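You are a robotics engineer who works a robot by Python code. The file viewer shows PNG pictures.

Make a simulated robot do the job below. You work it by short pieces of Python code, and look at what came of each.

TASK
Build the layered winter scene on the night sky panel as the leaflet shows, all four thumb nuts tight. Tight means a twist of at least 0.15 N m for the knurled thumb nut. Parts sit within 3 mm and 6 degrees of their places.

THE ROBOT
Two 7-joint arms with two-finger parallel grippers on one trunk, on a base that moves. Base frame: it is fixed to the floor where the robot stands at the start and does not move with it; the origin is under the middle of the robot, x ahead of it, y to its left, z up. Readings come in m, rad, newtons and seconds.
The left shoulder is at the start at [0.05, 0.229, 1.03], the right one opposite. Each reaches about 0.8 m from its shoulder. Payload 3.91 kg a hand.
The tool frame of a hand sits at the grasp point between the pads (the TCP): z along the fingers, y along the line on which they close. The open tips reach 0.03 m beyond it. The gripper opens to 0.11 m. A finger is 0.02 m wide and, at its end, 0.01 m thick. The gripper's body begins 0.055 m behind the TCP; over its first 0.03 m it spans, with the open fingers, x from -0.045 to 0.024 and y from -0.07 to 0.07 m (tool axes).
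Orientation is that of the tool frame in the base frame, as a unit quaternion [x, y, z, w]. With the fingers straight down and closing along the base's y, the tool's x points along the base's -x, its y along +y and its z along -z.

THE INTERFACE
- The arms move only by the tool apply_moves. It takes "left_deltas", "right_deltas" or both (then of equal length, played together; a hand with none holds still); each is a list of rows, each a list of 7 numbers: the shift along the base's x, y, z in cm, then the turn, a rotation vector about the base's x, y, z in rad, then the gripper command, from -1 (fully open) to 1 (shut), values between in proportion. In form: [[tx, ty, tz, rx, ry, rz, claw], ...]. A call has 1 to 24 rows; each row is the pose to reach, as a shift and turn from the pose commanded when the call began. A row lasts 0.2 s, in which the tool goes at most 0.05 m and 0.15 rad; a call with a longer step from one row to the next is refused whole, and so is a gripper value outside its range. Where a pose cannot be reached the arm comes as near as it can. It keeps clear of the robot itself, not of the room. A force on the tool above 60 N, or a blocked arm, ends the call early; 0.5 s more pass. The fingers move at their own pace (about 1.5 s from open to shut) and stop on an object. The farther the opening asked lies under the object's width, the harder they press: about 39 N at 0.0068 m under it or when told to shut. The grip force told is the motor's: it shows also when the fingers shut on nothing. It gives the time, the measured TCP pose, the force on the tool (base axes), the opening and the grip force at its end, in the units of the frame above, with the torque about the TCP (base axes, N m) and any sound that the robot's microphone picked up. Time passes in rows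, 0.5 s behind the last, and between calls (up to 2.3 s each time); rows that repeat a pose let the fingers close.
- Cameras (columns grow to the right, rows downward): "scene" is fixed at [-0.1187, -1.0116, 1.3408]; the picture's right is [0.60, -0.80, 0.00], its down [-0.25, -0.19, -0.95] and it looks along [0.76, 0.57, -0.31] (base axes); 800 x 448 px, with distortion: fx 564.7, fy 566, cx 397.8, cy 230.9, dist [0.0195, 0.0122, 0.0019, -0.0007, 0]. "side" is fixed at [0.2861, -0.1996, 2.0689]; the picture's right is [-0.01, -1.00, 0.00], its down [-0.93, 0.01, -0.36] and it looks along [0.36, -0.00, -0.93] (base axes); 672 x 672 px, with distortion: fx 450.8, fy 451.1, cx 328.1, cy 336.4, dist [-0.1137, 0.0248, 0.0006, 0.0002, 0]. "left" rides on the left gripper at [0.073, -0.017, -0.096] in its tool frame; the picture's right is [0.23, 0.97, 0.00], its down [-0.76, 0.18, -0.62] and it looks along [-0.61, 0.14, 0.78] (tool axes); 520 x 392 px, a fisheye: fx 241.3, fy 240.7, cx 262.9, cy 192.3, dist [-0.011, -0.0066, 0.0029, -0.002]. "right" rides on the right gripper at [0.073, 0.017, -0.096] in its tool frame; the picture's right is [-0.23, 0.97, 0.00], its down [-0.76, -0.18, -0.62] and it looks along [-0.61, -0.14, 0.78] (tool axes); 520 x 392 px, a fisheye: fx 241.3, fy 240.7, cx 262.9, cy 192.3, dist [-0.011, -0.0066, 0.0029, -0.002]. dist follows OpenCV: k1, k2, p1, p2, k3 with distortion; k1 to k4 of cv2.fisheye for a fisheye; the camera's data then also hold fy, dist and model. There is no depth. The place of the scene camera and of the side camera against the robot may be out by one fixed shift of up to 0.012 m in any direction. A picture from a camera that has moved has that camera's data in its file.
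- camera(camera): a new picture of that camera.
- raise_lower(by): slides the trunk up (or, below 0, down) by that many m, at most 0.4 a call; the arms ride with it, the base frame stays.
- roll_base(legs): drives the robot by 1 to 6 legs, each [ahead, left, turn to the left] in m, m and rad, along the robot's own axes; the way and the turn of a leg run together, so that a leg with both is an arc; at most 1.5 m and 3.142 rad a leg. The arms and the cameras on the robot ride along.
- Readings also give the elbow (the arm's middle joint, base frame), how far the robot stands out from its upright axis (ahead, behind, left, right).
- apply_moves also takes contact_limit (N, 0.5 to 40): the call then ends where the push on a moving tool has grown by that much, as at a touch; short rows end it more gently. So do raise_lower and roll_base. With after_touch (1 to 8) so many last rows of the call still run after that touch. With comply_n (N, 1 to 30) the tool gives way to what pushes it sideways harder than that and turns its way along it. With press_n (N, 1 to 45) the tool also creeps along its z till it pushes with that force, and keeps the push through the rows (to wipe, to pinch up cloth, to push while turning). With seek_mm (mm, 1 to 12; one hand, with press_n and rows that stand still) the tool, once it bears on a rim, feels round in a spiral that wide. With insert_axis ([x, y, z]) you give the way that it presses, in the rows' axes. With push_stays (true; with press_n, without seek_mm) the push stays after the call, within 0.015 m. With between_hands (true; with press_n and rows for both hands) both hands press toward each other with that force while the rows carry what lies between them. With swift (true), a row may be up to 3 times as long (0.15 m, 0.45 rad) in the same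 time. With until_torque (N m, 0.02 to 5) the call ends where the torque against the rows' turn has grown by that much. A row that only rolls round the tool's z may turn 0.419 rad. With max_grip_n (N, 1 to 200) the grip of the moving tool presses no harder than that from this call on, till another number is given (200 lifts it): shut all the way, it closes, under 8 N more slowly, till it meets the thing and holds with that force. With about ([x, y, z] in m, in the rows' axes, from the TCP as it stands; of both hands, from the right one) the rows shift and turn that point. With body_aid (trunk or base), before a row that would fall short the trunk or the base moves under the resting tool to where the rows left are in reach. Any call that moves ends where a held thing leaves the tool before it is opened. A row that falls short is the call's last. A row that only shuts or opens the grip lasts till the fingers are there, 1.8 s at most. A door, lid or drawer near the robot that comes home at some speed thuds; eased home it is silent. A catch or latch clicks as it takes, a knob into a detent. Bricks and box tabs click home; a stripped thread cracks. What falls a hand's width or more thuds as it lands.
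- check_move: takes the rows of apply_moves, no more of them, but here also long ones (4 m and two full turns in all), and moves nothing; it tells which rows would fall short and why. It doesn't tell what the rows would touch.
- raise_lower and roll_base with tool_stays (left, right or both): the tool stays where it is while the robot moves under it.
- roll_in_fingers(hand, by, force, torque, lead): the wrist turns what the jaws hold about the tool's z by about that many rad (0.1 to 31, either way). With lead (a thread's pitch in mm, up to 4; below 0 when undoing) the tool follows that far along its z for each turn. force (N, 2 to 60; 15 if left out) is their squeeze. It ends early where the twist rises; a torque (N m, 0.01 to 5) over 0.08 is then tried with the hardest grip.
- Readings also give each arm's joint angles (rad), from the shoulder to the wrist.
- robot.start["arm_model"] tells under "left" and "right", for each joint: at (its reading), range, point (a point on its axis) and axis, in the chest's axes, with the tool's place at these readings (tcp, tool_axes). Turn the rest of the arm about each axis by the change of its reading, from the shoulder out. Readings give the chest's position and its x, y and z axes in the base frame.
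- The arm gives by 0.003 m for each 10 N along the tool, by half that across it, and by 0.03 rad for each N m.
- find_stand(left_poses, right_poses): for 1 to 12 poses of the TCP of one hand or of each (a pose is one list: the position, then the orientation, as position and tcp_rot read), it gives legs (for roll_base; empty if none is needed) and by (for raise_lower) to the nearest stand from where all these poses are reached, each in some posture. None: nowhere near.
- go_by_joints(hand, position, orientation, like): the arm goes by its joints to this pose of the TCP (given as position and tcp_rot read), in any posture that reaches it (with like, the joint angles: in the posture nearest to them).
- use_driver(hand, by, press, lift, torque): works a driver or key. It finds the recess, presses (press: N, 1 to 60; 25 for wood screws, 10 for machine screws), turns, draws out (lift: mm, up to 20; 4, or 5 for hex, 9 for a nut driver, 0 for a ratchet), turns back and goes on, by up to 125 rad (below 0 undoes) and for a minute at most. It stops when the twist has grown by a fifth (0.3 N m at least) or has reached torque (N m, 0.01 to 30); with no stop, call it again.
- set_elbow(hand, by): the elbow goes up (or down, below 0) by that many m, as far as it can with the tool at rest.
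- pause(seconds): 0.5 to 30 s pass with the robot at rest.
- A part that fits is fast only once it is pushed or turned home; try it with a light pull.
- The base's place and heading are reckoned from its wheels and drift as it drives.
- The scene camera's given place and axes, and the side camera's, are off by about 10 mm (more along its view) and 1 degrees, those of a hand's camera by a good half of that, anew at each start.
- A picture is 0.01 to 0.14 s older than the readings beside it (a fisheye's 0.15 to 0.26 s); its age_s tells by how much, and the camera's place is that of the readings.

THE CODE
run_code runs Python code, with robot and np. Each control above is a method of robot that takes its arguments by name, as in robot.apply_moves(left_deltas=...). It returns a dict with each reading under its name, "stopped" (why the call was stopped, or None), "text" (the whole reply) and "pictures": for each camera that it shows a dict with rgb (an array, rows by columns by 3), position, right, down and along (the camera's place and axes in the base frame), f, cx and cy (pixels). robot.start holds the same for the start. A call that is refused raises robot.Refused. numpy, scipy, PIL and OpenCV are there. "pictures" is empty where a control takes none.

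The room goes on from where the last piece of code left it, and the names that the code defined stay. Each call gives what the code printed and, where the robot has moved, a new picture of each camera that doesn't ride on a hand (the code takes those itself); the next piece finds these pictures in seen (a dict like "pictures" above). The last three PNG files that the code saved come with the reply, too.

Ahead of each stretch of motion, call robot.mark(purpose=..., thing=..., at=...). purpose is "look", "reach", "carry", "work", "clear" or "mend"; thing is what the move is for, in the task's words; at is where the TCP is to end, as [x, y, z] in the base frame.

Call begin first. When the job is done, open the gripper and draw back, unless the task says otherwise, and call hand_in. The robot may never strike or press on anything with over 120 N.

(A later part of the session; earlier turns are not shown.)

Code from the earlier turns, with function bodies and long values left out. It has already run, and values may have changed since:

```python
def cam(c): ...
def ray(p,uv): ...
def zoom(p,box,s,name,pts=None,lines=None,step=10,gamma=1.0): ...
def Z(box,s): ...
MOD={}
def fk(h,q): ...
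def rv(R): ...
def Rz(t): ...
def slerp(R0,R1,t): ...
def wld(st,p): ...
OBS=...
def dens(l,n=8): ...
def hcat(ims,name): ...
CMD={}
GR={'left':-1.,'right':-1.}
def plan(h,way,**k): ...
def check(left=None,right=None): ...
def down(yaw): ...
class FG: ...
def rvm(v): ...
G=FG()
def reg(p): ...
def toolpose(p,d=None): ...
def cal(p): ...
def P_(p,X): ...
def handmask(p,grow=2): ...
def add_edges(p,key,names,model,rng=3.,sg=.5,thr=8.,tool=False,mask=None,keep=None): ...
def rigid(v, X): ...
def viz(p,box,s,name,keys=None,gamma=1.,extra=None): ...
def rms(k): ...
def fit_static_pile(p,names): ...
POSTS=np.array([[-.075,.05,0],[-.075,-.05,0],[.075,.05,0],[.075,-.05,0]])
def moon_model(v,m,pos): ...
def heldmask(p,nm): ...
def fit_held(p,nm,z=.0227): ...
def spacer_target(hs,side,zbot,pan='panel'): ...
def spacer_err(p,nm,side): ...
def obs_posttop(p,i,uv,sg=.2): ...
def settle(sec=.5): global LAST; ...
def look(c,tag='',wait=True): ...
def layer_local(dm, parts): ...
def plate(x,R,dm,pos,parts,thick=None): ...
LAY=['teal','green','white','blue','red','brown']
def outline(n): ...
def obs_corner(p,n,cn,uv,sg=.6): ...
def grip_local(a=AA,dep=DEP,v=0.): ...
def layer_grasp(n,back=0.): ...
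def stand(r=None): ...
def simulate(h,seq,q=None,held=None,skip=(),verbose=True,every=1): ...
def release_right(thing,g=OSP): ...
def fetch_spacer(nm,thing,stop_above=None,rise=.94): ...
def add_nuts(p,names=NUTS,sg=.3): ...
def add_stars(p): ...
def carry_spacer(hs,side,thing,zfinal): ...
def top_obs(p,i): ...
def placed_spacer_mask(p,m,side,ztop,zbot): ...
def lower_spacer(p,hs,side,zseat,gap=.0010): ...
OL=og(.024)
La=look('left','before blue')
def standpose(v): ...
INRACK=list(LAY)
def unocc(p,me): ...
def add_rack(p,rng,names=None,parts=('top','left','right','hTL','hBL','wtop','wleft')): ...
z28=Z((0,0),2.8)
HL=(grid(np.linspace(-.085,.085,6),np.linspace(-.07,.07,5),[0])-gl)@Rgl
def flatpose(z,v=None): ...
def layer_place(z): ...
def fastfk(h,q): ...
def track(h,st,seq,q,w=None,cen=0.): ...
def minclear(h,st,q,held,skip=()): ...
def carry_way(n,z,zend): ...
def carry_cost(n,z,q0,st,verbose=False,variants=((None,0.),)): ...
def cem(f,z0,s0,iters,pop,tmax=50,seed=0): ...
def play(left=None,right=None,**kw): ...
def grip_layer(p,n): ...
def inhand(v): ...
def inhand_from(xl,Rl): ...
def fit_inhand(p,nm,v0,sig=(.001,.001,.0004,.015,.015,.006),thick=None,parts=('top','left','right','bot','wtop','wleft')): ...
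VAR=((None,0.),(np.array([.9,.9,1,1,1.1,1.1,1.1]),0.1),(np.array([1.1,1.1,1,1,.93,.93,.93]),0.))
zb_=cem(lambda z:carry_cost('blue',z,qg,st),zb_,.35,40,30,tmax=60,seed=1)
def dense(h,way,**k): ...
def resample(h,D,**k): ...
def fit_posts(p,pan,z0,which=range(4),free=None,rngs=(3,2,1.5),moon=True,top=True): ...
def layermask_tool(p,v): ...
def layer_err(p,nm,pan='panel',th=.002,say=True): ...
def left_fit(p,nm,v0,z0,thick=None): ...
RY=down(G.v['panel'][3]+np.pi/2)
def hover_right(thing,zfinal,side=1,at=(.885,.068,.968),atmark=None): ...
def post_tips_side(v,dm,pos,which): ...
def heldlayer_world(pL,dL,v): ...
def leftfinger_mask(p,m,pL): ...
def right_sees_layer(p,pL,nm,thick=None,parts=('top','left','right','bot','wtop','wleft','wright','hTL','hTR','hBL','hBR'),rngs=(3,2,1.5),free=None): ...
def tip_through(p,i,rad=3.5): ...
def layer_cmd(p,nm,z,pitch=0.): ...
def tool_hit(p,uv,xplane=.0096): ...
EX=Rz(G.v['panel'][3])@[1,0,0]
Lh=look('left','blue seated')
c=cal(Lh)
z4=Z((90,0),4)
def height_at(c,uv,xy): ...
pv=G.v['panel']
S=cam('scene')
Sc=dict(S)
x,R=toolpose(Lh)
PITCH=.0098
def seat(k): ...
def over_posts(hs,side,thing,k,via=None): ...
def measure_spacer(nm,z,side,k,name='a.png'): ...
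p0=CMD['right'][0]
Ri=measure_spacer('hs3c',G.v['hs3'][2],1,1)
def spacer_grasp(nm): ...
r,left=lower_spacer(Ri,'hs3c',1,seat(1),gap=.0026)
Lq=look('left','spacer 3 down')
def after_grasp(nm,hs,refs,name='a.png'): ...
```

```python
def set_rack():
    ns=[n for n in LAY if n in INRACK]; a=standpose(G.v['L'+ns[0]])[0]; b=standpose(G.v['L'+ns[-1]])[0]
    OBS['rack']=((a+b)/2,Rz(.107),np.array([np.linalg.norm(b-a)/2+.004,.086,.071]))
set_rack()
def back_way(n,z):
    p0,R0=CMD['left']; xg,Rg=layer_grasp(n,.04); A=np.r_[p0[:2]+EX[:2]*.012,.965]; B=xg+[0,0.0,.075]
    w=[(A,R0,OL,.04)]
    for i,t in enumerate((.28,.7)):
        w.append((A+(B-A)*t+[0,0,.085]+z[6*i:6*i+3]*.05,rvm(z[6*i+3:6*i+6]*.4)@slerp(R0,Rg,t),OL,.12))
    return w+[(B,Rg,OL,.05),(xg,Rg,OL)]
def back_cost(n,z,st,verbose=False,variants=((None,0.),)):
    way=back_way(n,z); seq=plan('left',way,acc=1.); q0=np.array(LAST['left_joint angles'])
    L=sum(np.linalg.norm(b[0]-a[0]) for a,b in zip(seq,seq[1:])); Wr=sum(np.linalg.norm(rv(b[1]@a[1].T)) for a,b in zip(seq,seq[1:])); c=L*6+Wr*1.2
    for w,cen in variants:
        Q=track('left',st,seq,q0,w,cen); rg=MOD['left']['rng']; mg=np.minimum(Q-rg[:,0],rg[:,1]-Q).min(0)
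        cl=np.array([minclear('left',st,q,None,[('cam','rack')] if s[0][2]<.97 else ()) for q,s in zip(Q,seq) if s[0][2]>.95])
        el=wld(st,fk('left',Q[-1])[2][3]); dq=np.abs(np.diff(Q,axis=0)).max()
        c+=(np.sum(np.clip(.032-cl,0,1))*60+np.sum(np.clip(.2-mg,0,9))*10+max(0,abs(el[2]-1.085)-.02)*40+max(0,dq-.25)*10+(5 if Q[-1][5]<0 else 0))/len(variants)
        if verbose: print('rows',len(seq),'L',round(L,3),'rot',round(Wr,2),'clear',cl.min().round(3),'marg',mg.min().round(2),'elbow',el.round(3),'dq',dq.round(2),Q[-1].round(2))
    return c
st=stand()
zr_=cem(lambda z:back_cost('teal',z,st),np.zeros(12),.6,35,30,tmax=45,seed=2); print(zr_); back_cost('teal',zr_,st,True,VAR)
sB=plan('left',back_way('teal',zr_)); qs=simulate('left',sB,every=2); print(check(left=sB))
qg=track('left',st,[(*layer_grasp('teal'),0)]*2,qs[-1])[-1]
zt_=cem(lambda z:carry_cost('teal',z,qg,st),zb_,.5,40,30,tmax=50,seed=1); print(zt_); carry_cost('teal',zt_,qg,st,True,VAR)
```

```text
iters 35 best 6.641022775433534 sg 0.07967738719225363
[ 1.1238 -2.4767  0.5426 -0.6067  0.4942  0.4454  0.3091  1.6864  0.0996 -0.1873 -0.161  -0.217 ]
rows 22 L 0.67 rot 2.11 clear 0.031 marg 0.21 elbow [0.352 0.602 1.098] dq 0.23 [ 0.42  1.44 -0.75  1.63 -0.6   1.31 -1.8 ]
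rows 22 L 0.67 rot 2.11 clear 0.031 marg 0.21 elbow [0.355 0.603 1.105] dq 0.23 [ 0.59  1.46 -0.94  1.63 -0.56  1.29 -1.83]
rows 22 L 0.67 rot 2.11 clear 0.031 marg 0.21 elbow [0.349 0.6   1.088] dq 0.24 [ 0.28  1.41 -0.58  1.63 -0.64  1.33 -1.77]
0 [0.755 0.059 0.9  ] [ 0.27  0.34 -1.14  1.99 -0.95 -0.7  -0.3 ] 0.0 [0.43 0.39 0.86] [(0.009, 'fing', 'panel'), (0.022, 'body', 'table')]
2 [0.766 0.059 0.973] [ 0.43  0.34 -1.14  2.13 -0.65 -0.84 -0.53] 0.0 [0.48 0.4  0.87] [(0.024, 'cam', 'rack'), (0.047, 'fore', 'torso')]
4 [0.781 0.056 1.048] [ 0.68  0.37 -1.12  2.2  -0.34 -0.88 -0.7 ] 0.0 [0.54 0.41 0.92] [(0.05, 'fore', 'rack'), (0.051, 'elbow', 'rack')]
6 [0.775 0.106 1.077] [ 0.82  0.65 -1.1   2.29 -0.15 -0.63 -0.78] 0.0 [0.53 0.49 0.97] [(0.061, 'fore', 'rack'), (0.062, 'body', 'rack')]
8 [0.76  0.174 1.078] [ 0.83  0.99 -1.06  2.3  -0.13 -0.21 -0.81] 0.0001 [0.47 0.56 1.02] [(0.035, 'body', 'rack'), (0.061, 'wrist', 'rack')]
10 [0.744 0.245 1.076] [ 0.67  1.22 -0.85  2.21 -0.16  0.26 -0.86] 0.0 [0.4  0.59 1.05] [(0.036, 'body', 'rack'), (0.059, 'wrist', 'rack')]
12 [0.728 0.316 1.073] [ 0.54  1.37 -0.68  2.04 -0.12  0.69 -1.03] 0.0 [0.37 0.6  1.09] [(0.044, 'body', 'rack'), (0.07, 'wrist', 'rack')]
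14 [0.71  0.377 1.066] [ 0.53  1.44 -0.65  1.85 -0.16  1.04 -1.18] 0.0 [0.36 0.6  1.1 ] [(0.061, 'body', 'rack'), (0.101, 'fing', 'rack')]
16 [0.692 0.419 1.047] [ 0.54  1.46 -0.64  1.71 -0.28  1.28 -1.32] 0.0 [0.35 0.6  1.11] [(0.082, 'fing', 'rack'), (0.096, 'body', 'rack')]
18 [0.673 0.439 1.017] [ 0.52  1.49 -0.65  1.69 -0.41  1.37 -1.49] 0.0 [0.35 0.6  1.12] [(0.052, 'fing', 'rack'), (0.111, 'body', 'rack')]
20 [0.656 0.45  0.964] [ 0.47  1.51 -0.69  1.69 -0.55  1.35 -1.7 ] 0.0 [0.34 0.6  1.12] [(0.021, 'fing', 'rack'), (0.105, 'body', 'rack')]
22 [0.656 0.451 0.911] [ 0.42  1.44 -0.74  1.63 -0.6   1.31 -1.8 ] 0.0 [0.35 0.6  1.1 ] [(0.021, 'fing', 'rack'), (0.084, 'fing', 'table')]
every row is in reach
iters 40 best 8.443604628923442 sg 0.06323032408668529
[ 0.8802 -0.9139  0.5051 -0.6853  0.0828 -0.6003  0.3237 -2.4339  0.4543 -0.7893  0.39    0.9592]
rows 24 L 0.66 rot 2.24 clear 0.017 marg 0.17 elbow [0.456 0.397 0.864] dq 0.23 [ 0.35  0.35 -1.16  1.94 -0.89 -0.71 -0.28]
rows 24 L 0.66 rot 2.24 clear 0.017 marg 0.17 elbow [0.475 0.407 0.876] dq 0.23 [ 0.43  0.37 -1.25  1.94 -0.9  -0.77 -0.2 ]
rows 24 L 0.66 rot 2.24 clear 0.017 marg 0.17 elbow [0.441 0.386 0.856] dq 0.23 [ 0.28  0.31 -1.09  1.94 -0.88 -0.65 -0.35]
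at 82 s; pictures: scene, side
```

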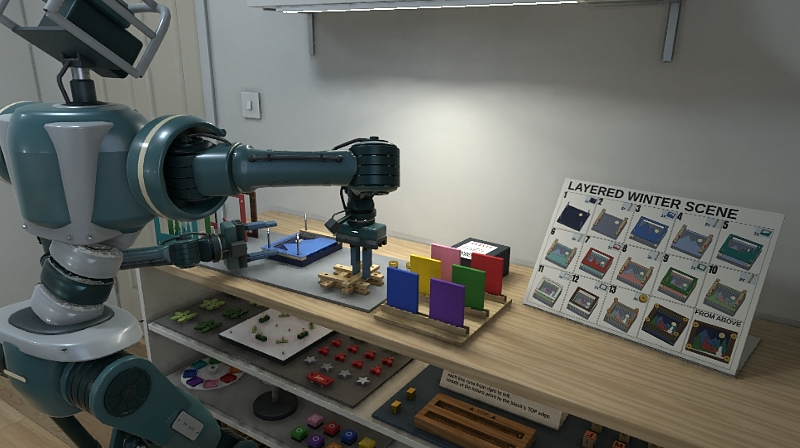

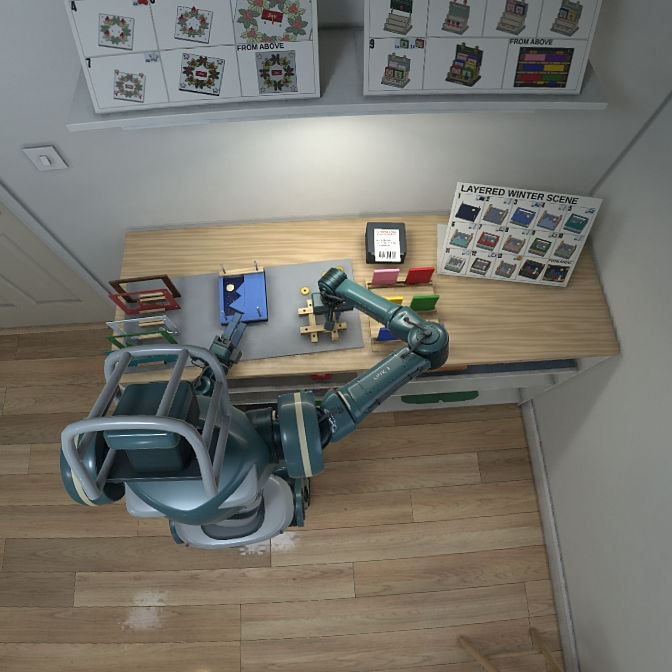

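```python
def go_back(n,z):
    s=plan('left',back_way(n,z)); g0=GR['left']; s=[(p,R,g0 if i<1 else OL) for i,(p,R,g) in enumerate(s)]
    print('model',track('left',stand(),s,LAST['left_joint angles'])[-1].round(2),len(s)); t=check(left=s); assert 'every row' in t,t
    robot.mark(purpose='reach',thing=n+' layer',at=[float(v) for v in layer_grasp(n)[0]])
    play(left=s); p=look('left','before '+n)
    for rng in(3,2,1.5):
        add_rack(p,rng); G.solve(free=[p['pn']]+(['L'+k for k in INRACK] if rng<3 else []),it=3)
    print([(k,rms((p['id'],k))) for k in p['meas']],G.v['L'+n],(G.sd[p['pn']]*1e3).round(2))
    x,R=toolpose(p); xl,Rl=standpose(G.v['L'+n]); print('edge middle in tool',R.T@(xl+Rl@[-.085,0,0]-x),'normal',R.T@Rl[:,2],'tool-cmd',x-CMD['left'][0])
    viz(p,(20,0,500,260),3,'a.png',gamma=.8); return p
Li=go_back('teal',zr_)
```

```text
model [ 0.42  1.44 -0.74  1.63 -0.6   1.31 -1.8 ] 23
t 86.9 stopped None chest z 1.1415
  left [0.6548 0.4483 0.9124] err mm [-1.  -2.4  1.2] mrad [-3.   3.1 -2.9] F [-0.3, -0.2, 0.8] T [0.0, 0.01, 0.0] open 0.0245 0.0 
     q [0.372, 1.436, -0.695, 1.639, -0.604, 1.311, -1.792] elb [0.3528, 0.5998, 1.0966]
  * left joints allow a turn about the tool's z of [1.222, -4.712]
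[('Lteal', (23, 0.73)), ('Lgreen', (15, 0.68)), ('Lwhite', (58, 0.86)), ('Lred', (50, 0.57)), ('Lbrown', (19, 0.71))] [ 0.6711  0.3172  0.8077  0.1079 -0.007 ] [0.14 0.19 0.19 0.96 0.84 0.84]
edge middle in tool [-0.0062 -0.0008  0.0583] normal [-0.001   1.     -0.0032] tool-cmd [-0.0007 -0.0012 -0.0001]
at 87 s; pictures: scene, side, a.png
```

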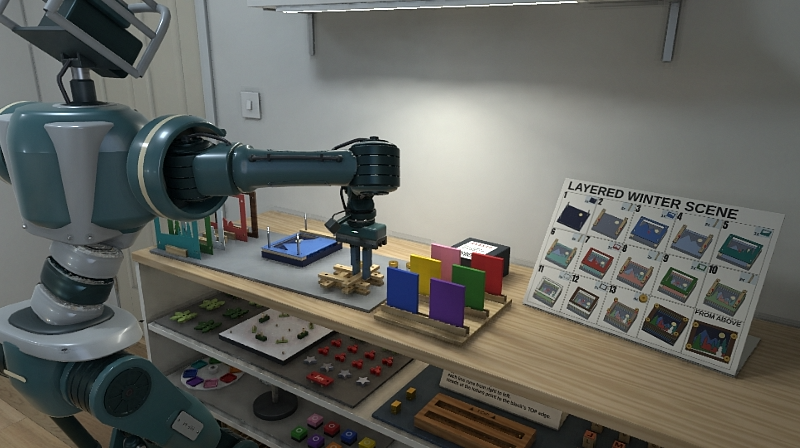

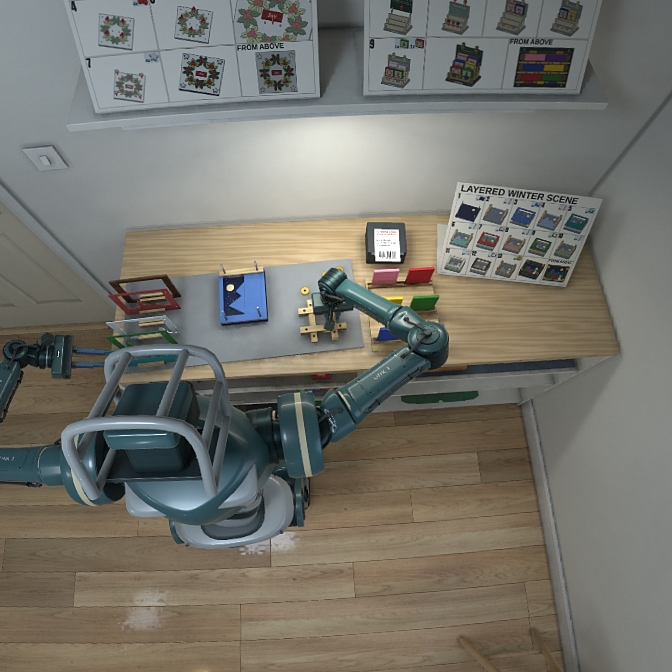

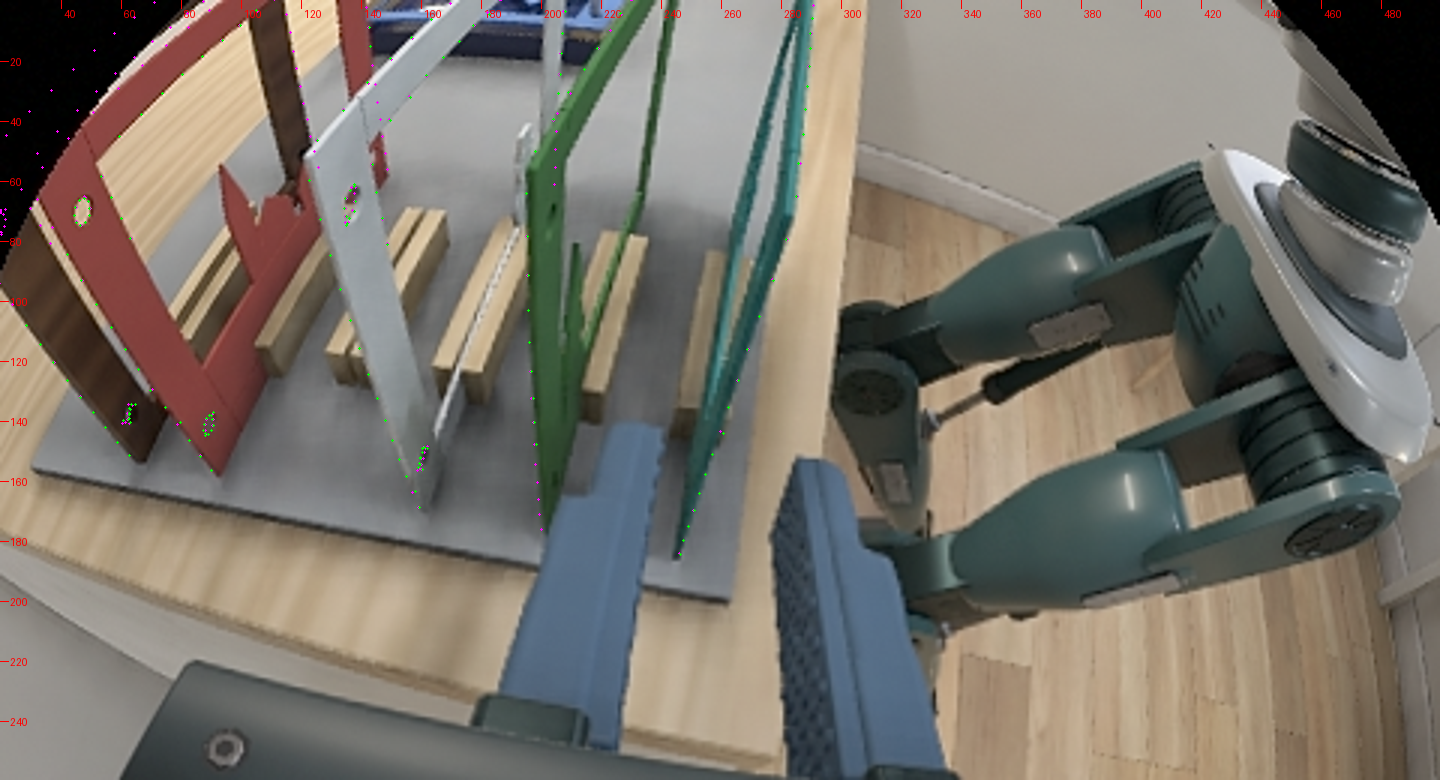

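```python
V0={}
def take_layer(p,n):
    grip_layer(p,n); q=look('left',n+' gripped'); print(LAST['left_mean force'],LAST['left_wrist_torque'],LAST['left_opening'],LAST['left_finger_force'])
    others=[k for k in INRACK if k!=n]
    if others:
        for rng in(3,2,1.5): add_rack(q,rng,others); G.solve(free=[q['pn']],it=3)
    x,R=toolpose(q); xl,Rl=standpose(G.v['L'+n]); V0[n]=inhand_from(R.T@(xl-x),R.T@Rl); print('in hand from rack',V0[n],[(k,rms((q['id'],k))) for k in q.get('meas',{})])
    return q
Lj=take_layer(Li,'teal')
def carry_spacer(hs,side,thing,k):
    p0,R0=CMD['right']; xt,Rt=spacer_target(G.v[hs],side,G.v['panel'][2]+G.v['pdim'][2]+.0045)
    via=[(np.r_[p0[:2],p0[2]+.045],R0,1.,.03),(np.r_[p0[:2]+(xt[:2]-p0[:2])*.3,xt[2]+.02],slerp(R0,Rt,.5),1.,.04)]
    return over_posts(hs,side,thing,k,via)
carry_spacer('hs4',-1,'fourth spacer onto the near posts',1)
Rk=measure_spacer('hs4b',G.v['hs4'][2],-1,1)
```

```text
t 89.0 stopped None chest z 1.1414
  left [0.6596 0.4165 0.8928] err mm [-0.9 -0.6  0.6] mrad [-2.3  4.7 -4.2] F [-0.1, -1.1, 1.0] T [0.0, 0.07, -0.01] open 0.0008 38.0 
     q [0.37, 1.375, -0.714, 1.7, -0.668, 1.229, -1.745] elb [0.3604, 0.5972, 1.0804]
  * left_mean force [-0.09, 0.05, 0.26]
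  * right_mean force [-0.01, 0.18, 0.01]
  * left joints allow a turn about the tool's z of [1.571, -4.712]
[-0.84, -0.48, 0.06] [-0.05, 0.07, -0.01] 0.0008 38.2
in hand from rack [-0.0004  0.0003  0.0004  0.0008  0.0057 -0.001 ] [('Lgreen', (19, 0.94)), ('Lwhite', (55, 0.87)), ('Lred', (23, 0.66)), ('Lbrown', (13, 1.13))]
t 93.3 stopped None chest z 1.1432
  right [0.8014 0.0497 0.9298] err mm [-1.   0.1 -0.6] mrad [ 0.1 -2.8  2.5] F [-0.7, -0.1, -0.2] T [-0.02, 0.0, -0.01] open 0.0169 18.9 
     q [1.733, 0.44, -1.852, 1.7, -1.45, 1.342, -0.3] elb [0.7227, -0.2344, 1.1853]
  * right joints allow a turn about the tool's z of [3.316, -2.618]
hs4b [-0.0002  0.0001  0.0231 -0.0036  0.    ] [0.1 0.1 0.4 2.3 3.9] (28, 0.45)
[('hs4b', (28, 0.45)), ('posts', (40, 0.3))] tool-cmd mm [ 0.46 -0.13 -0.12]
stars 19 sd [0.12 0.13 0.22 1.07 1.13 0.61] posts (40, 0.31)
hole-post mm [[0.7, -0.28, 4.4], [0.87, -0.26, 4.41]]
pred tip [[227.7453  73.3988]]
at 94 s; pictures: scene, side, a.png
```

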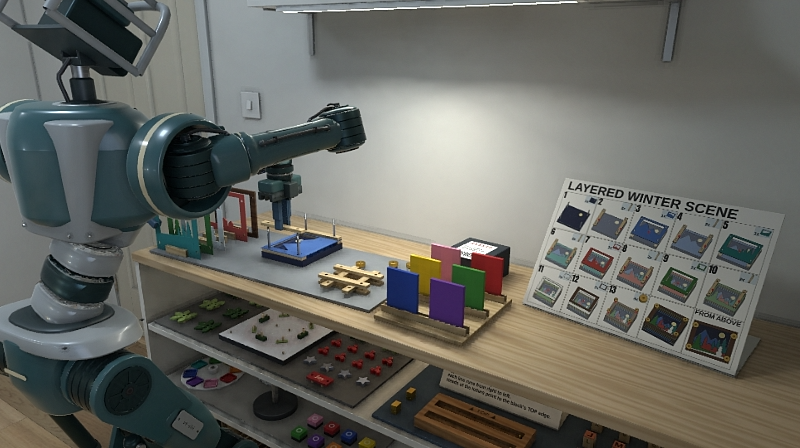

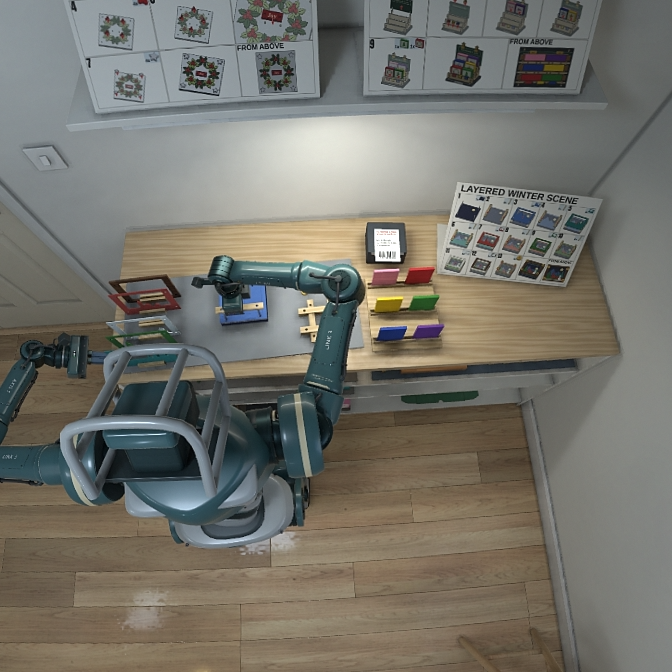

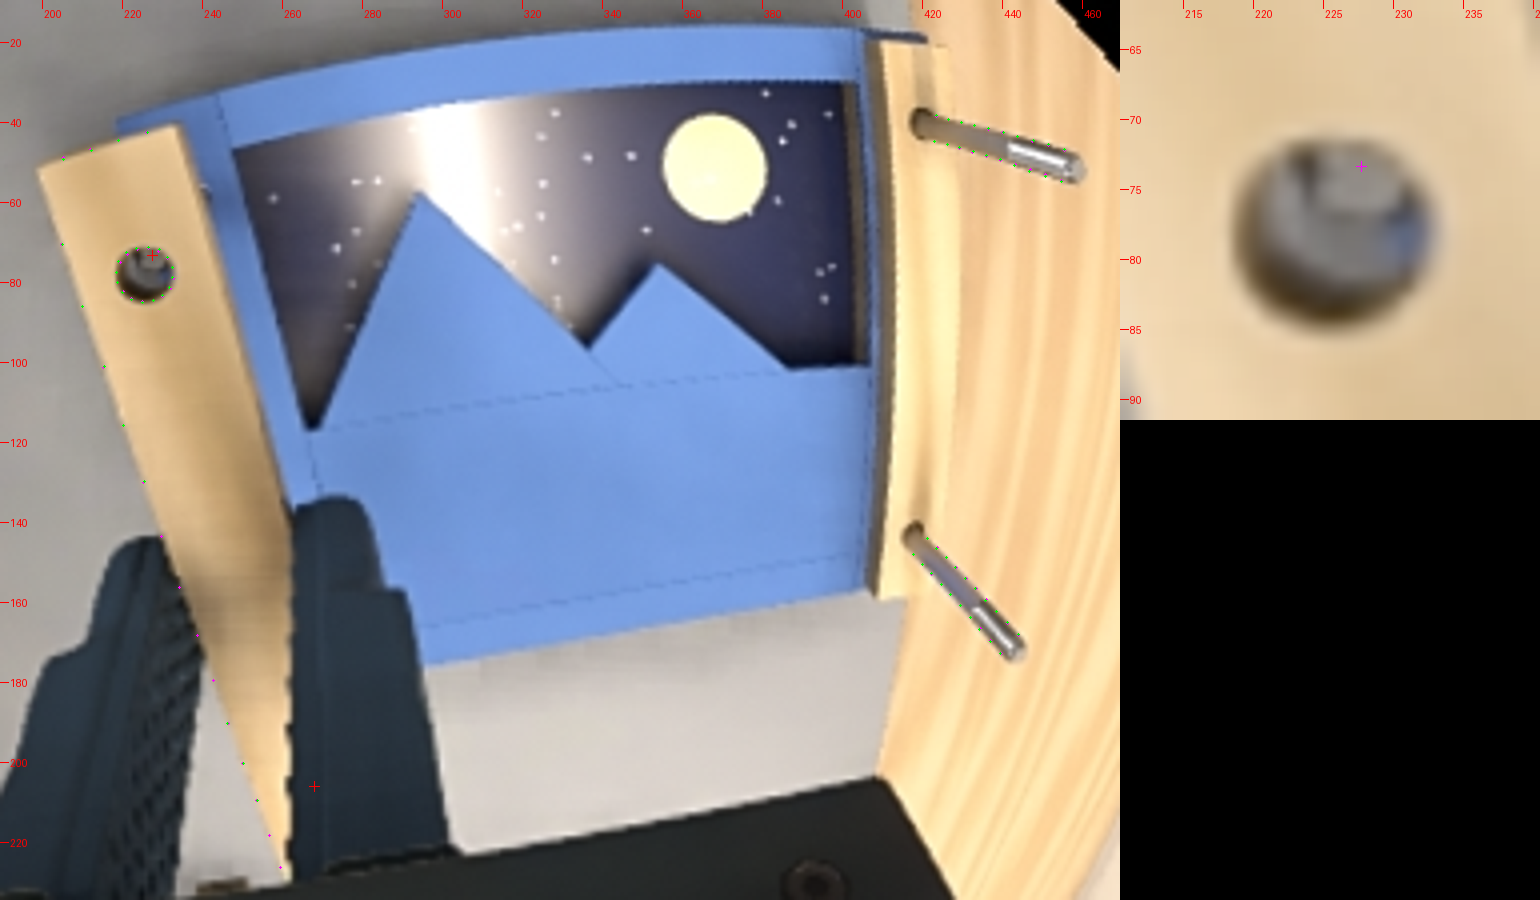

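```python
r,left=lower_spacer(Rk,'hs4b',-1,seat(1),gap=.0024)
assert left<.003
release_right('fourth spacer')
fetch_spacer('s5','fifth spacer')
Rl_=after_grasp('s5','hs5',['s6','s7','s8'])
OBS['rhand']=(np.array([.77,-.16,1.0]),Rz(.11),np.array([.07,.08,.15]))
st=stand(); qg=np.array(LAST['left_joint angles']); print(qg,LAST['left_mean force'])
zt_=cem(lambda z:carry_cost('teal',z,qg,st),zt_,.25,35,30,tmax=45,seed=3); print(zt_); carry_cost('teal',zt_,qg,st,True,VAR)
(xg,Rg),way=carry_way('teal',zt_,.9025); seq=plan('left',way); qs=simulate('left',seq,held=HL,every=2); print(check(left=seq))
```

```text
t 96.8 stopped None chest z 1.1418
  right [0.8017 0.0512 0.8702] err mm [ 0.   1.3 -0.3] mrad [-1.2 -4.5  6.9] F [0.2, -0.8, -0.7] T [0.0, -0.04, 0.01] open 0.0169 18.3 
     q [1.649, 0.41, -1.929, 1.665, -1.529, 1.239, -0.29] elb [0.7251, -0.2229, 1.155]
  * right joints allow a turn about the tool's z of [3.316, -2.618]
left to go mm 0.0
t 97.3 stopped None chest z 1.1418
  right [0.8016 0.0513 0.8702] err mm [-0.1  1.4 -0.3] mrad [-1.2 -4.5  6.9] F [0.0, 0.8, 0.3] T [0.01, 0.01, -0.01] open 0.0343 0.0 
     q [1.649, 0.408, -1.929, 1.667, -1.529, 1.239, -0.29] elb [0.7251, -0.2229, 1.155]
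  * left_mean force [-1.01, 0.34, 0.24]
  * right_mean force [0.0, -0.19, 0.25]
  * right joints allow a turn about the tool's z of [3.316, -2.618]
t 101.1 stopped None chest z 1.1412
  right [ 0.7682 -0.1855  0.8547] err mm [-1.2  1.6 -0.8] mrad [0.  0.  5.2] F [0.2, 0.2, -0.1] T [-0.04, -0.04, 0.03] open 0.0173 12.6 
     q [1.691, 1.154, -2.046, 2.014, -1.686, 1.222, -0.675] elb [0.6012, -0.4126, 1.1513]
  * left_mean force [-1.0, -0.51, -0.02]
  * right_mean force [-0.24, -0.1, -0.15]
  * right joints allow a turn about the tool's z of [3.665, -2.269]
in tool [-0.0004 -0.      0.0237] tool-cmd [-0.      0.0004 -0.0008] 0.0171 18.6
hs5 [-0.0005  0.      0.0237 -0.0045  0.0012] [0.1 0.1 0.4 2.3 3.9] (28, 0.33)
[ 0.37   1.374 -0.716  1.698 -0.67   1.229 -1.745] [-1.15, -0.1, 0.07]
iters 35 best 8.292458925338845 sg 0.04681497034369833
[ 0.6532 -0.7765  0.4273 -0.4479  0.0048 -0.169   0.3973 -2.5343  0.3124 -1.2105  0.5906  0.9269]
rows 24 L 0.655 rot 2.19 clear 0.017 marg 0.16 elbow [0.46  0.399 0.867] dq 0.2 [ 0.37  0.35 -1.18  1.94 -0.89 -0.72 -0.26]
rows 24 L 0.655 rot 2.19 clear 0.017 marg 0.16 elbow [0.48 0.41 0.88] dq 0.2 [ 0.46  0.38 -1.28  1.94 -0.89 -0.79 -0.18]
rows 24 L 0.655 rot 2.19 clear 0.017 marg 0.16 elbow [0.443 0.388 0.857] dq 0.2 [ 0.3   0.32 -1.1   1.94 -0.89 -0.66 -0.34]
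0 [0.66  0.417 0.91 ] [ 0.38  1.4  -0.7   1.72 -0.65  1.23 -1.72] 0.0 [0.35 0.6  1.09] [(-0.013, 'fing', 'rack'), (-0.005, 'held', 'rack')]
2 [0.66  0.416 0.983] [ 0.46  1.5  -0.63  1.81 -0.58  1.28 -1.59] 0.0 [0.35 0.6  1.12] [(-0.005, 'held', 'rack'), (0.015, 'fing', 'rack')]
4 [0.666 0.403 1.052] [ 0.57  1.5  -0.54  1.85 -0.53  1.33 -1.37] 0.0 [0.35 0.6  1.12] [(0.02, 'held', 'rack'), (0.085, 'fing', 'rack')]
6 [0.689 0.354 1.071] [ 0.6   1.38 -0.55  1.9  -0.48  1.19 -1.13] 0.0 [0.37 0.6  1.09] [(0.045, 'held', 'rack'), (0.085, 'body', 'rack')]
8 [0.71  0.306 1.088] [ 0.62  1.27 -0.58  1.98 -0.46  0.98 -0.94] 0.0 [0.39 0.59 1.07] [(0.07, 'held', 'rack'), (0.08, 'body', 'rack')]
10 [0.725 0.261 1.095] [ 0.62  1.18 -0.63  2.08 -0.45  0.7  -0.79] 0.0 [0.41 0.59 1.05] [(0.072, 'body', 'rack'), (0.09, 'wrist', 'rack')]
12 [0.735 0.219 1.095] [ 0.63  1.1  -0.73  2.19 -0.48  0.38 -0.66] 0.0 [0.42 0.58 1.03] [(0.053, 'body', 'rack'), (0.071, 'wrist', 'rack')]
14 [0.741 0.18  1.088] [ 0.7   1.01 -0.92  2.29 -0.52  0.01 -0.55] 0.0 [0.45 0.56 1.01] [(0.037, 'body', 'rack'), (0.057, 'wrist', 'rack')]
16 [0.747 0.14  1.082] [ 0.76  0.86 -1.1   2.34 -0.49 -0.38 -0.55] 0.0001 [0.48 0.54 0.99] [(0.037, 'body', 'rack'), (0.054, 'wrist', 'rack')]
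18 [0.753 0.1   1.075] [ 0.73  0.61 -1.15  2.34 -0.48 -0.72 -0.57] 0.0 [0.52 0.48 0.95] [(0.055, 'body', 'rack'), (0.062, 'wrist', 'rack')]
20 [0.76  0.063 1.059] [ 0.64  0.35 -1.18  2.26 -0.56 -0.97 -0.56] 0.0 [0.53 0.41 0.91] [(0.052, 'elbow', 'table'), (0.052, 'wrist', 'torso')]
22 [0.772 0.056 0.993] [ 0.54  0.32 -1.2   2.14 -0.64 -0.94 -0.46] 0.0 [0.51 0.4  0.89] [(0.034, 'cam', 'rack'), (0.05, 'held', 'rhand')]
24 [0.777 0.062 0.92 ] [ 0.43  0.37 -1.21  1.99 -0.82 -0.78 -0.3 ] 0.0 [0.48 0.4  0.87] [(0.003, 'fing', 'panel'), (0.024, 'cam', 'rack')]
25 [0.777 0.062 0.902] [ 0.4   0.36 -1.21  1.95 -0.88 -0.75 -0.24] 0.0 [0.47 0.4  0.87] [(-0.013, 'fing', 'panel'), (0.008, 'held', 'panel')]
every row is in reach
at 102 s; pictures: scene, side, a.png
```

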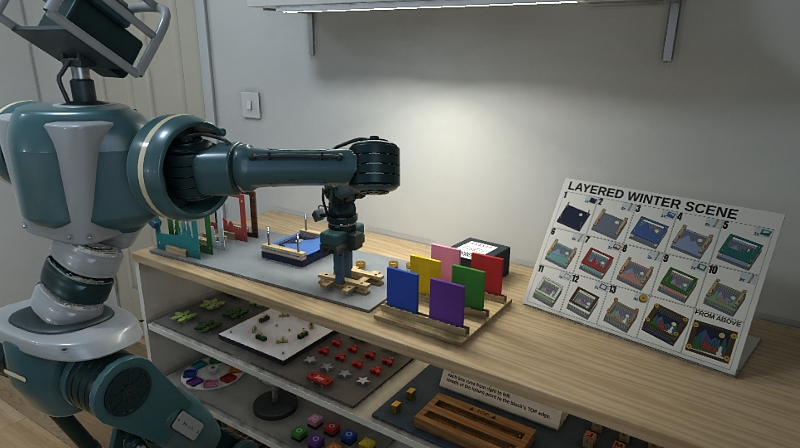

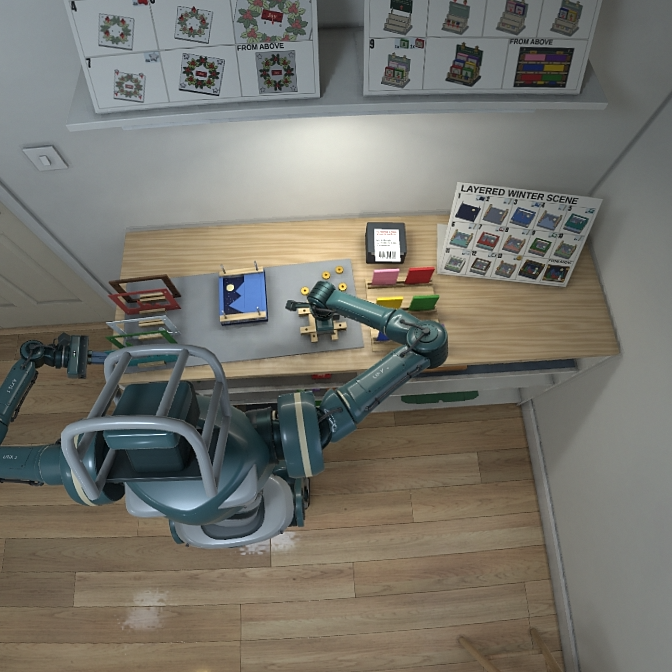

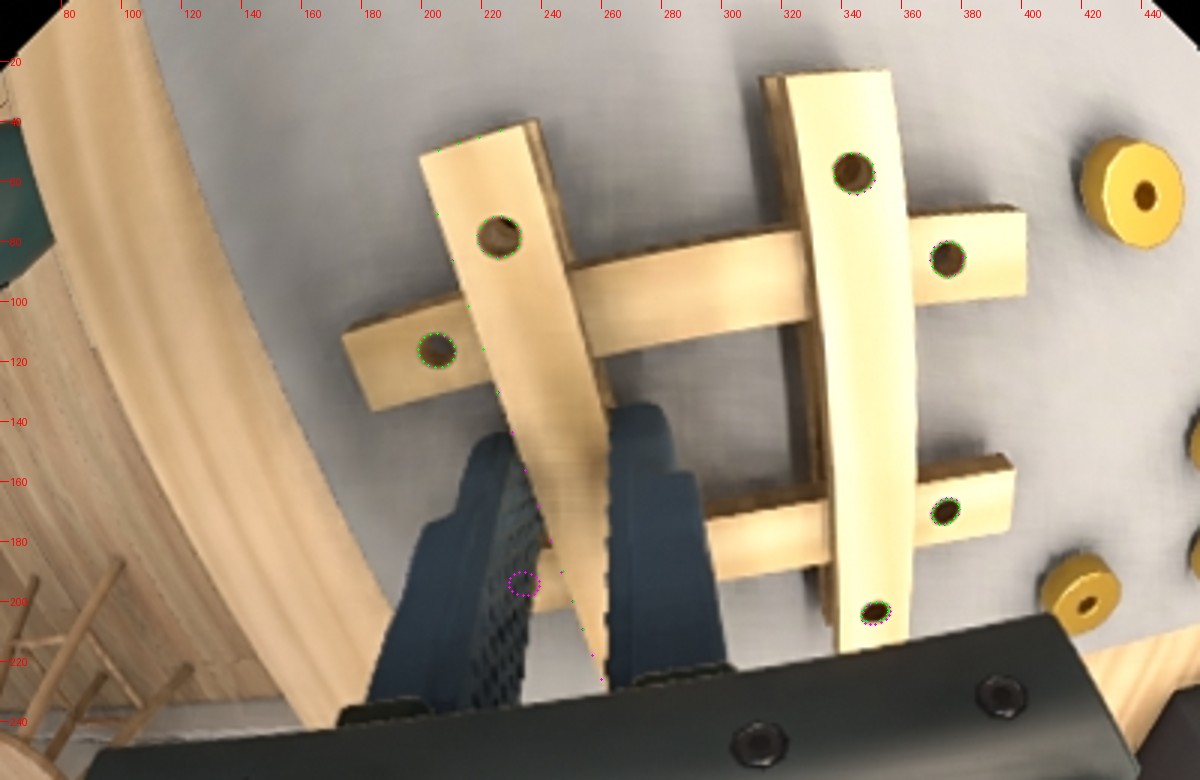

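```python
def carry_layer(n,z,zh=.9025,zfinal=.87):
    (xg,Rg),way=carry_way(n,z,zh); st=stand(); q0=np.array(LAST['left_joint angles'])
    way[0]=(np.r_[CMD['left'][0][:2],way[0][0][2]],CMD['left'][1],1.,.02)
    Dn=dense('left',way); i=min(range(len(Dn)),key=lambda i:abs(Dn[i][0][1]-.11)+(Dn[i][0][2]<1.0))
    s1=resample('left',Dn[:i+1],acc=.35); Q=track('left',st,s1,q0); t=check(left=s1); assert 'every row' in t,t
    robot.mark(purpose='carry',thing=n+' layer onto the four posts',at=[float(v) for v in layer_place(zfinal)[0]])
    r=play(left=s1); assert not r['stopped']; print('model',Q[-1].round(3)); INRACK.remove(n); set_rack()
    assert abs(LAST['left_finger_force'])>20
    s2=resample('left',Dn[i+1:],acc=.35,vmax=.034); s2=s2[:-1]+[(s2[-1][0]+(s2[-2][0]-s2[-1][0])*.3,s2[-1][1],1.),s2[-1]]
    Q=track('left',stand(),s2,LAST['left_joint angles']); el=wld(st,fk('left',Q[-1])[2][3]); print('end model',Q[-1].round(2),el)
    assert np.linalg.norm(el-[.46,.398,.867])<.04
    t=check(left=s2); assert 'every row' in t,t
    r=play(left=s2); assert not r['stopped']
def measure_layer_left(n,k,thick=None):
    p=look('left',n+' over posts'); print(LAST['left_mean force'],LAST['left_wrist_torque'])
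    left_fit(p,'h'+n,V0[n]*[1,1,0,0,0,1],k*PITCH+.012,thick)
    viz(p,(150,0,330,210),5,'b.png',gamma=.8,extra=P_(p,rigid(G.v['panel'],POSTS+[0,0,G.v['pdim'][2]]))); return p
def measure_layer_right(pL,n,hs,thick=None,holding=True):
    p=look('right','over '+n)
    if holding: fit_held(p,hs+'o',G.v[hs][2]); p['mask']=heldmask(p,hs+'o')
    else: p['mask']=handmask(p)
    for it in range(2):
        ns=add_stars(p); add_edges(p,'moon',['panel','moonp'],moon_model,2,mask=p['mask'],thr=20,keep=lambda X,a:a[:,1]>np.median(a[:,1])-5); G.solve(free=[p['pn']],it=3)
    u0,u=tip_through(p,2); print('stars',ns,'moon',rms((p['id'],'moon')),'tip pred',u0,'seen',u)
    if np.linalg.norm(u-u0)<1.5: obs_posttop(p,2,u,.35)
    right_sees_layer(p,pL,'h'+n,thick); e=layer_err(pL,'h'+n,th=thick or .002); print(G.v['h'+n])
    viz(p,(105,20,365,235),4.5,'a.png',extra=P_(p,rigid(G.v['panel'],POSTS+[0,0,G.v['pdim'][2]]))); return p
carry_layer('teal',zt_,zfinal=.866)
Lk=measure_layer_left('teal',1)
hover_right('fifth spacer, to wait over the panel',seat(2))
Rm=measure_layer_right(Lk,'teal','hs5')
```

```text
t 106.2 stopped None chest z 1.1394
  left [0.7499 0.1116 1.0769] err mm [-1.2 -0.7 -0.3] mrad [6.2 1.4 2.7] F [-0.4, -0.3, -0.1] T [-0.01, 0.06, 0.01] open 0.0008 38.5 
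     q [0.716, 0.679, -1.11, 2.354, -0.433, -0.618, -0.63] elb [0.503, 0.4963, 0.9556]
  * left joints allow a turn about the tool's z of [3.665, -3.142]
model [ 0.722  0.684 -1.12   2.348 -0.458 -0.612 -0.601]
end model [ 0.36  0.35 -1.16  1.96 -0.87 -0.72 -0.29] [0.4578 0.3969 0.865 ]
t 108.7 stopped None chest z 1.1408
  left [0.7755 0.0606 0.902 ] err mm [-1.3 -0.9 -0.5] mrad [ 1.6 -2.4 -0.7] F [1.0, -0.2, 0.3] T [-0.01, 0.0, 0.01] open 0.0008 38.8 
     q [0.346, 0.34, -1.157, 1.95, -0.887, -0.709, -0.293] elb [0.4546, 0.3954, 0.864]
  * left joints allow a turn about the tool's z of [3.84, -1.222]
[0.16, 0.13, 0.07] [0.02, 0.03, -0.02]
hteal [-0.0007 -0.0001  0.     -0.0011  0.0032 -0.0019] [0.4 0.4 0.1 1.7 1.2 2.8] (44, 0.56)
[('hteal', (44, 0.56)), ('posts', (52, 0.41))] tool-cmd mm [-0.79 -0.45 -0.08]
hole-post mm (NL,NR,FL,FR) [[-1.33, -0.58, 6.49], [-1.59, -0.6, 6.37], [-1.29, -0.97, 6.18], [-1.55, -1.0, 6.06]]
t 111.8 stopped None chest z 1.1404
  right [0.8834 0.0685 0.9672] err mm [-1.6  0.5 -0.8] mrad [-2.8 -0.1  6.6] F [-0.3, 0.3, 0.2] T [0.0, -0.01, 0.01] open 0.0171 18.4 
     q [1.759, 0.284, -1.822, 1.272, -1.339, 1.44, -0.585] elb [0.7299, -0.1861, 1.1921]
  * right joints allow a turn about the tool's z of [3.665, -2.443]
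hs5o [-0.0006 -0.0001  0.0237 -0.0024  0.0005] [0.1 0.1 0.4 2.3 3.9] (28, 0.31)
stars 8 moon (11, 0.63) tip pred [334.2033  61.8086] seen [338.4622  66.8075]
layer (90, 0.83)
hole-post mm (NL,NR,FL,FR) [[-0.36, -0.84, 6.14], [-2.11, -1.0, 5.89], [-0.12, -3.47, 5.95], [-1.88, -3.63, 5.7]]
[-0.0006 -0.0003  0.0001  0.0004  0.0026 -0.0161]
at 112 s; pictures: scene, side, b.png, a.png
```

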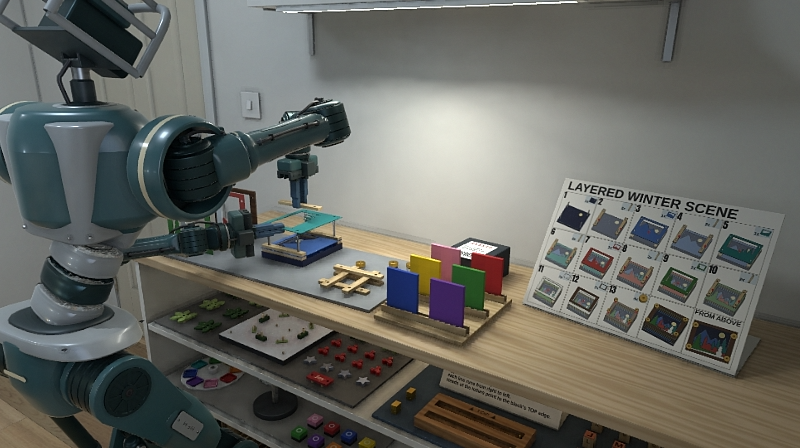

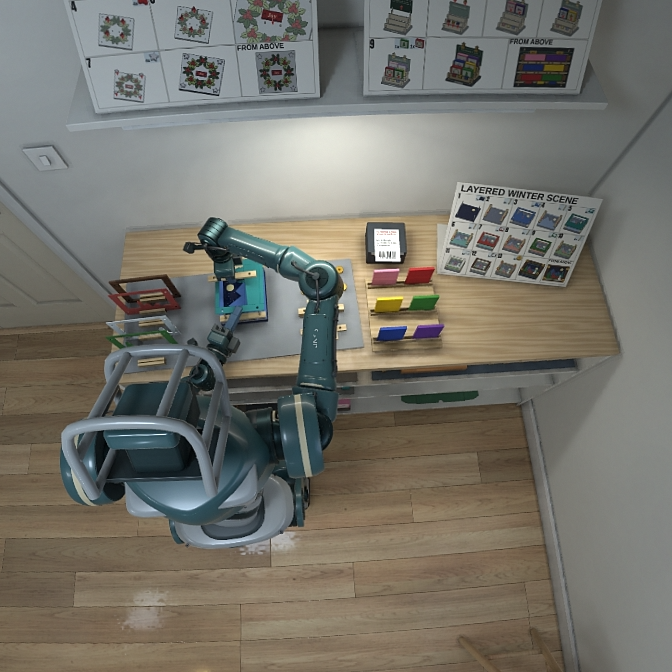

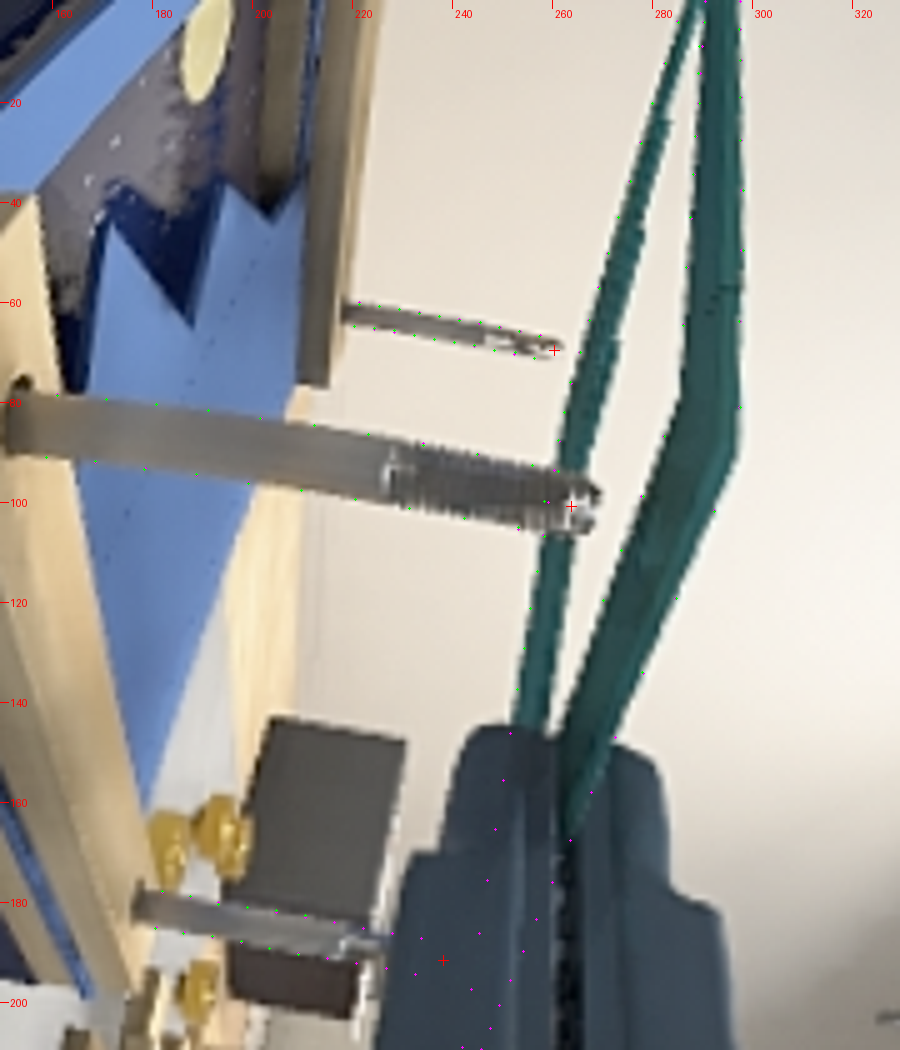

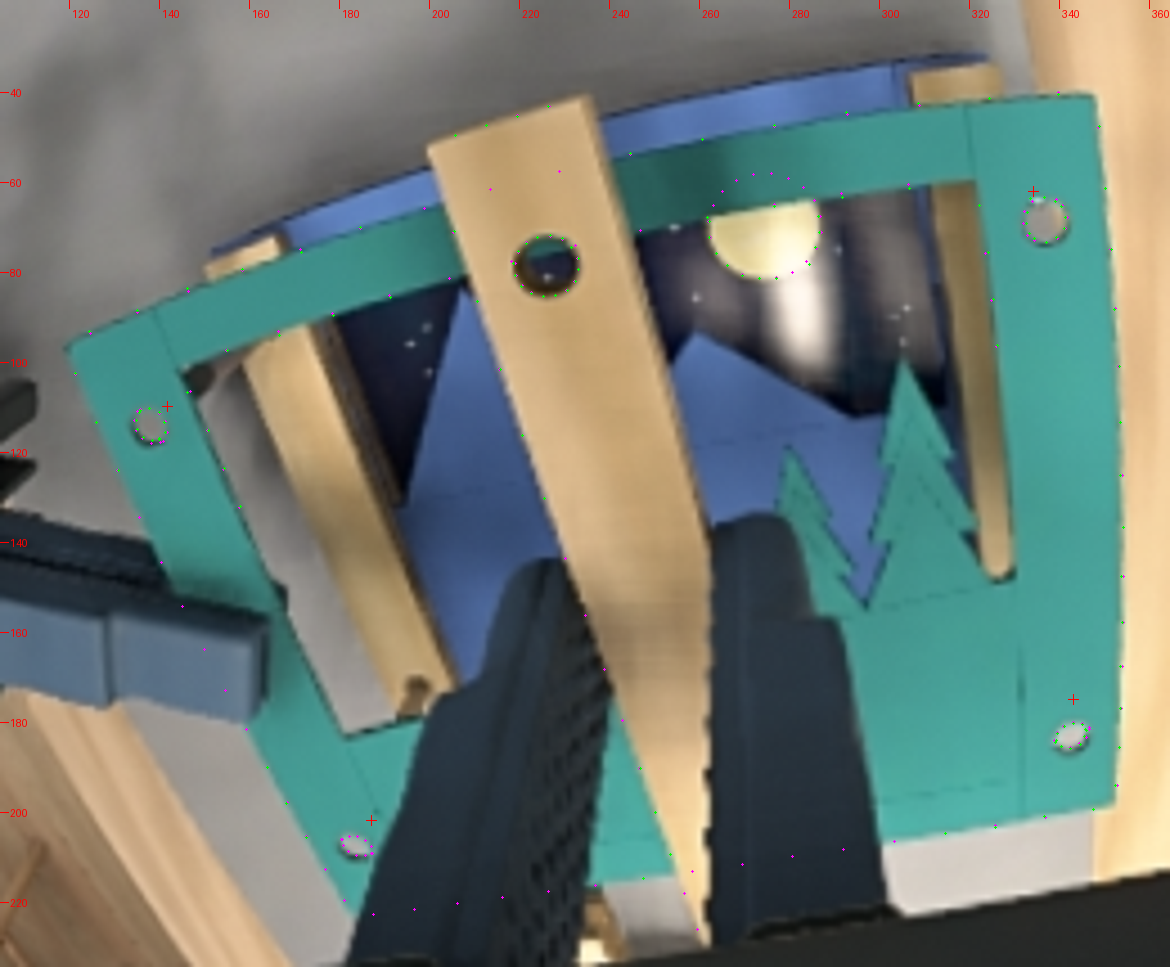

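```python
def loosen(nm): mu,sg=G.pr[nm]; G.pr[nm]=(mu,np.array([.001,.001,.0004,.01,.01,.03]))
loosen('hteal'); right_sees_layer(Rm,Lk,'hteal',rngs=(2,1.5)); e=layer_err(Lk,'hteal'); print(G.v['hteal'],(G.sd['hteal']*1e3).round(2),[(k,rms((Lk['id'],k))) for k in Lk['meas']])
def left_fit(p,nm,v0,z0,thick=None):
    fit_inhand(p,nm,v0,sig=(.0007,.0007,.0004,.01,.01,.01),thick=thick)
    p['mask']=handmask(p)
    fit_posts(p,'panel',z0,[0,1,3],moon=False,top=False,rngs=(4,2,1.5))
    e=layer_err(p,nm,th=thick or .002); loosen(nm); return e
def thread_layer(pL,n,zin=.8915):
    xt,Rt=layer_cmd(pL,'h'+n,zin); p0,R0=CMD['left']; z0=p0[2]; print((xt-p0)*1e3,rv(Rt@R0.T)*1e3)
    rows=[(np.r_[xt[:2],z],Rt,1.) for z in [z0-.0003,z0-.001]+list(np.linspace(z0-.001,xt[2],4)[1:])]
    r=play(left=rows,contact_limit=2.5)
    q=look('left',n+' threading'); print(LAST['left_mean force'],LAST['left_wrist_torque'])
    w=look('right',n+' threading',wait=False)
    zoom(q,(190,0,330,200),4,'b.png',step=20,gamma=.7); zoom(w,(105,20,365,235),4.5,'a.png',step=20); return q,w
Ll,Rn=thread_layer(Lk,'teal')
```

```text
layer (89, 0.8)
hole-post mm (NL,NR,FL,FR) [[-0.32, -0.64, 6.12], [-2.43, -0.83, 5.87], [-0.04, -3.81, 5.84], [-2.15, -3.99, 5.59]]
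[-0.0006 -0.0002  0.0001  0.0004  0.0028 -0.0204] [0.22 0.23 0.11 1.48 1.17 1.51] [('hteal', (44, 0.58)), ('posts', (52, 0.41))]
[  1.1166   0.2017 -10.5763] [-2.3422 -2.0646 21.2084]
t 113.7 stopped None chest z 1.1404
  left [0.7784 0.0613 0.8926] err mm [ 0.5 -0.4  0.7] mrad [ 3.1  0.9 -2.7] F [-0.1, 0.5, -0.1] T [0.01, 0.01, -0.02] open 0.0008 38.5 
     q [0.325, 0.328, -1.15, 1.92, -0.935, -0.703, -0.264] elb [0.451, 0.3883, 0.8611]
  * left joints allow a turn about the tool's z of [3.84, -1.222]
[-0.45, 0.18, -0.28] [0.02, -0.01, -0.01]
at 114 s; pictures: scene, side, b.png, a.png
```

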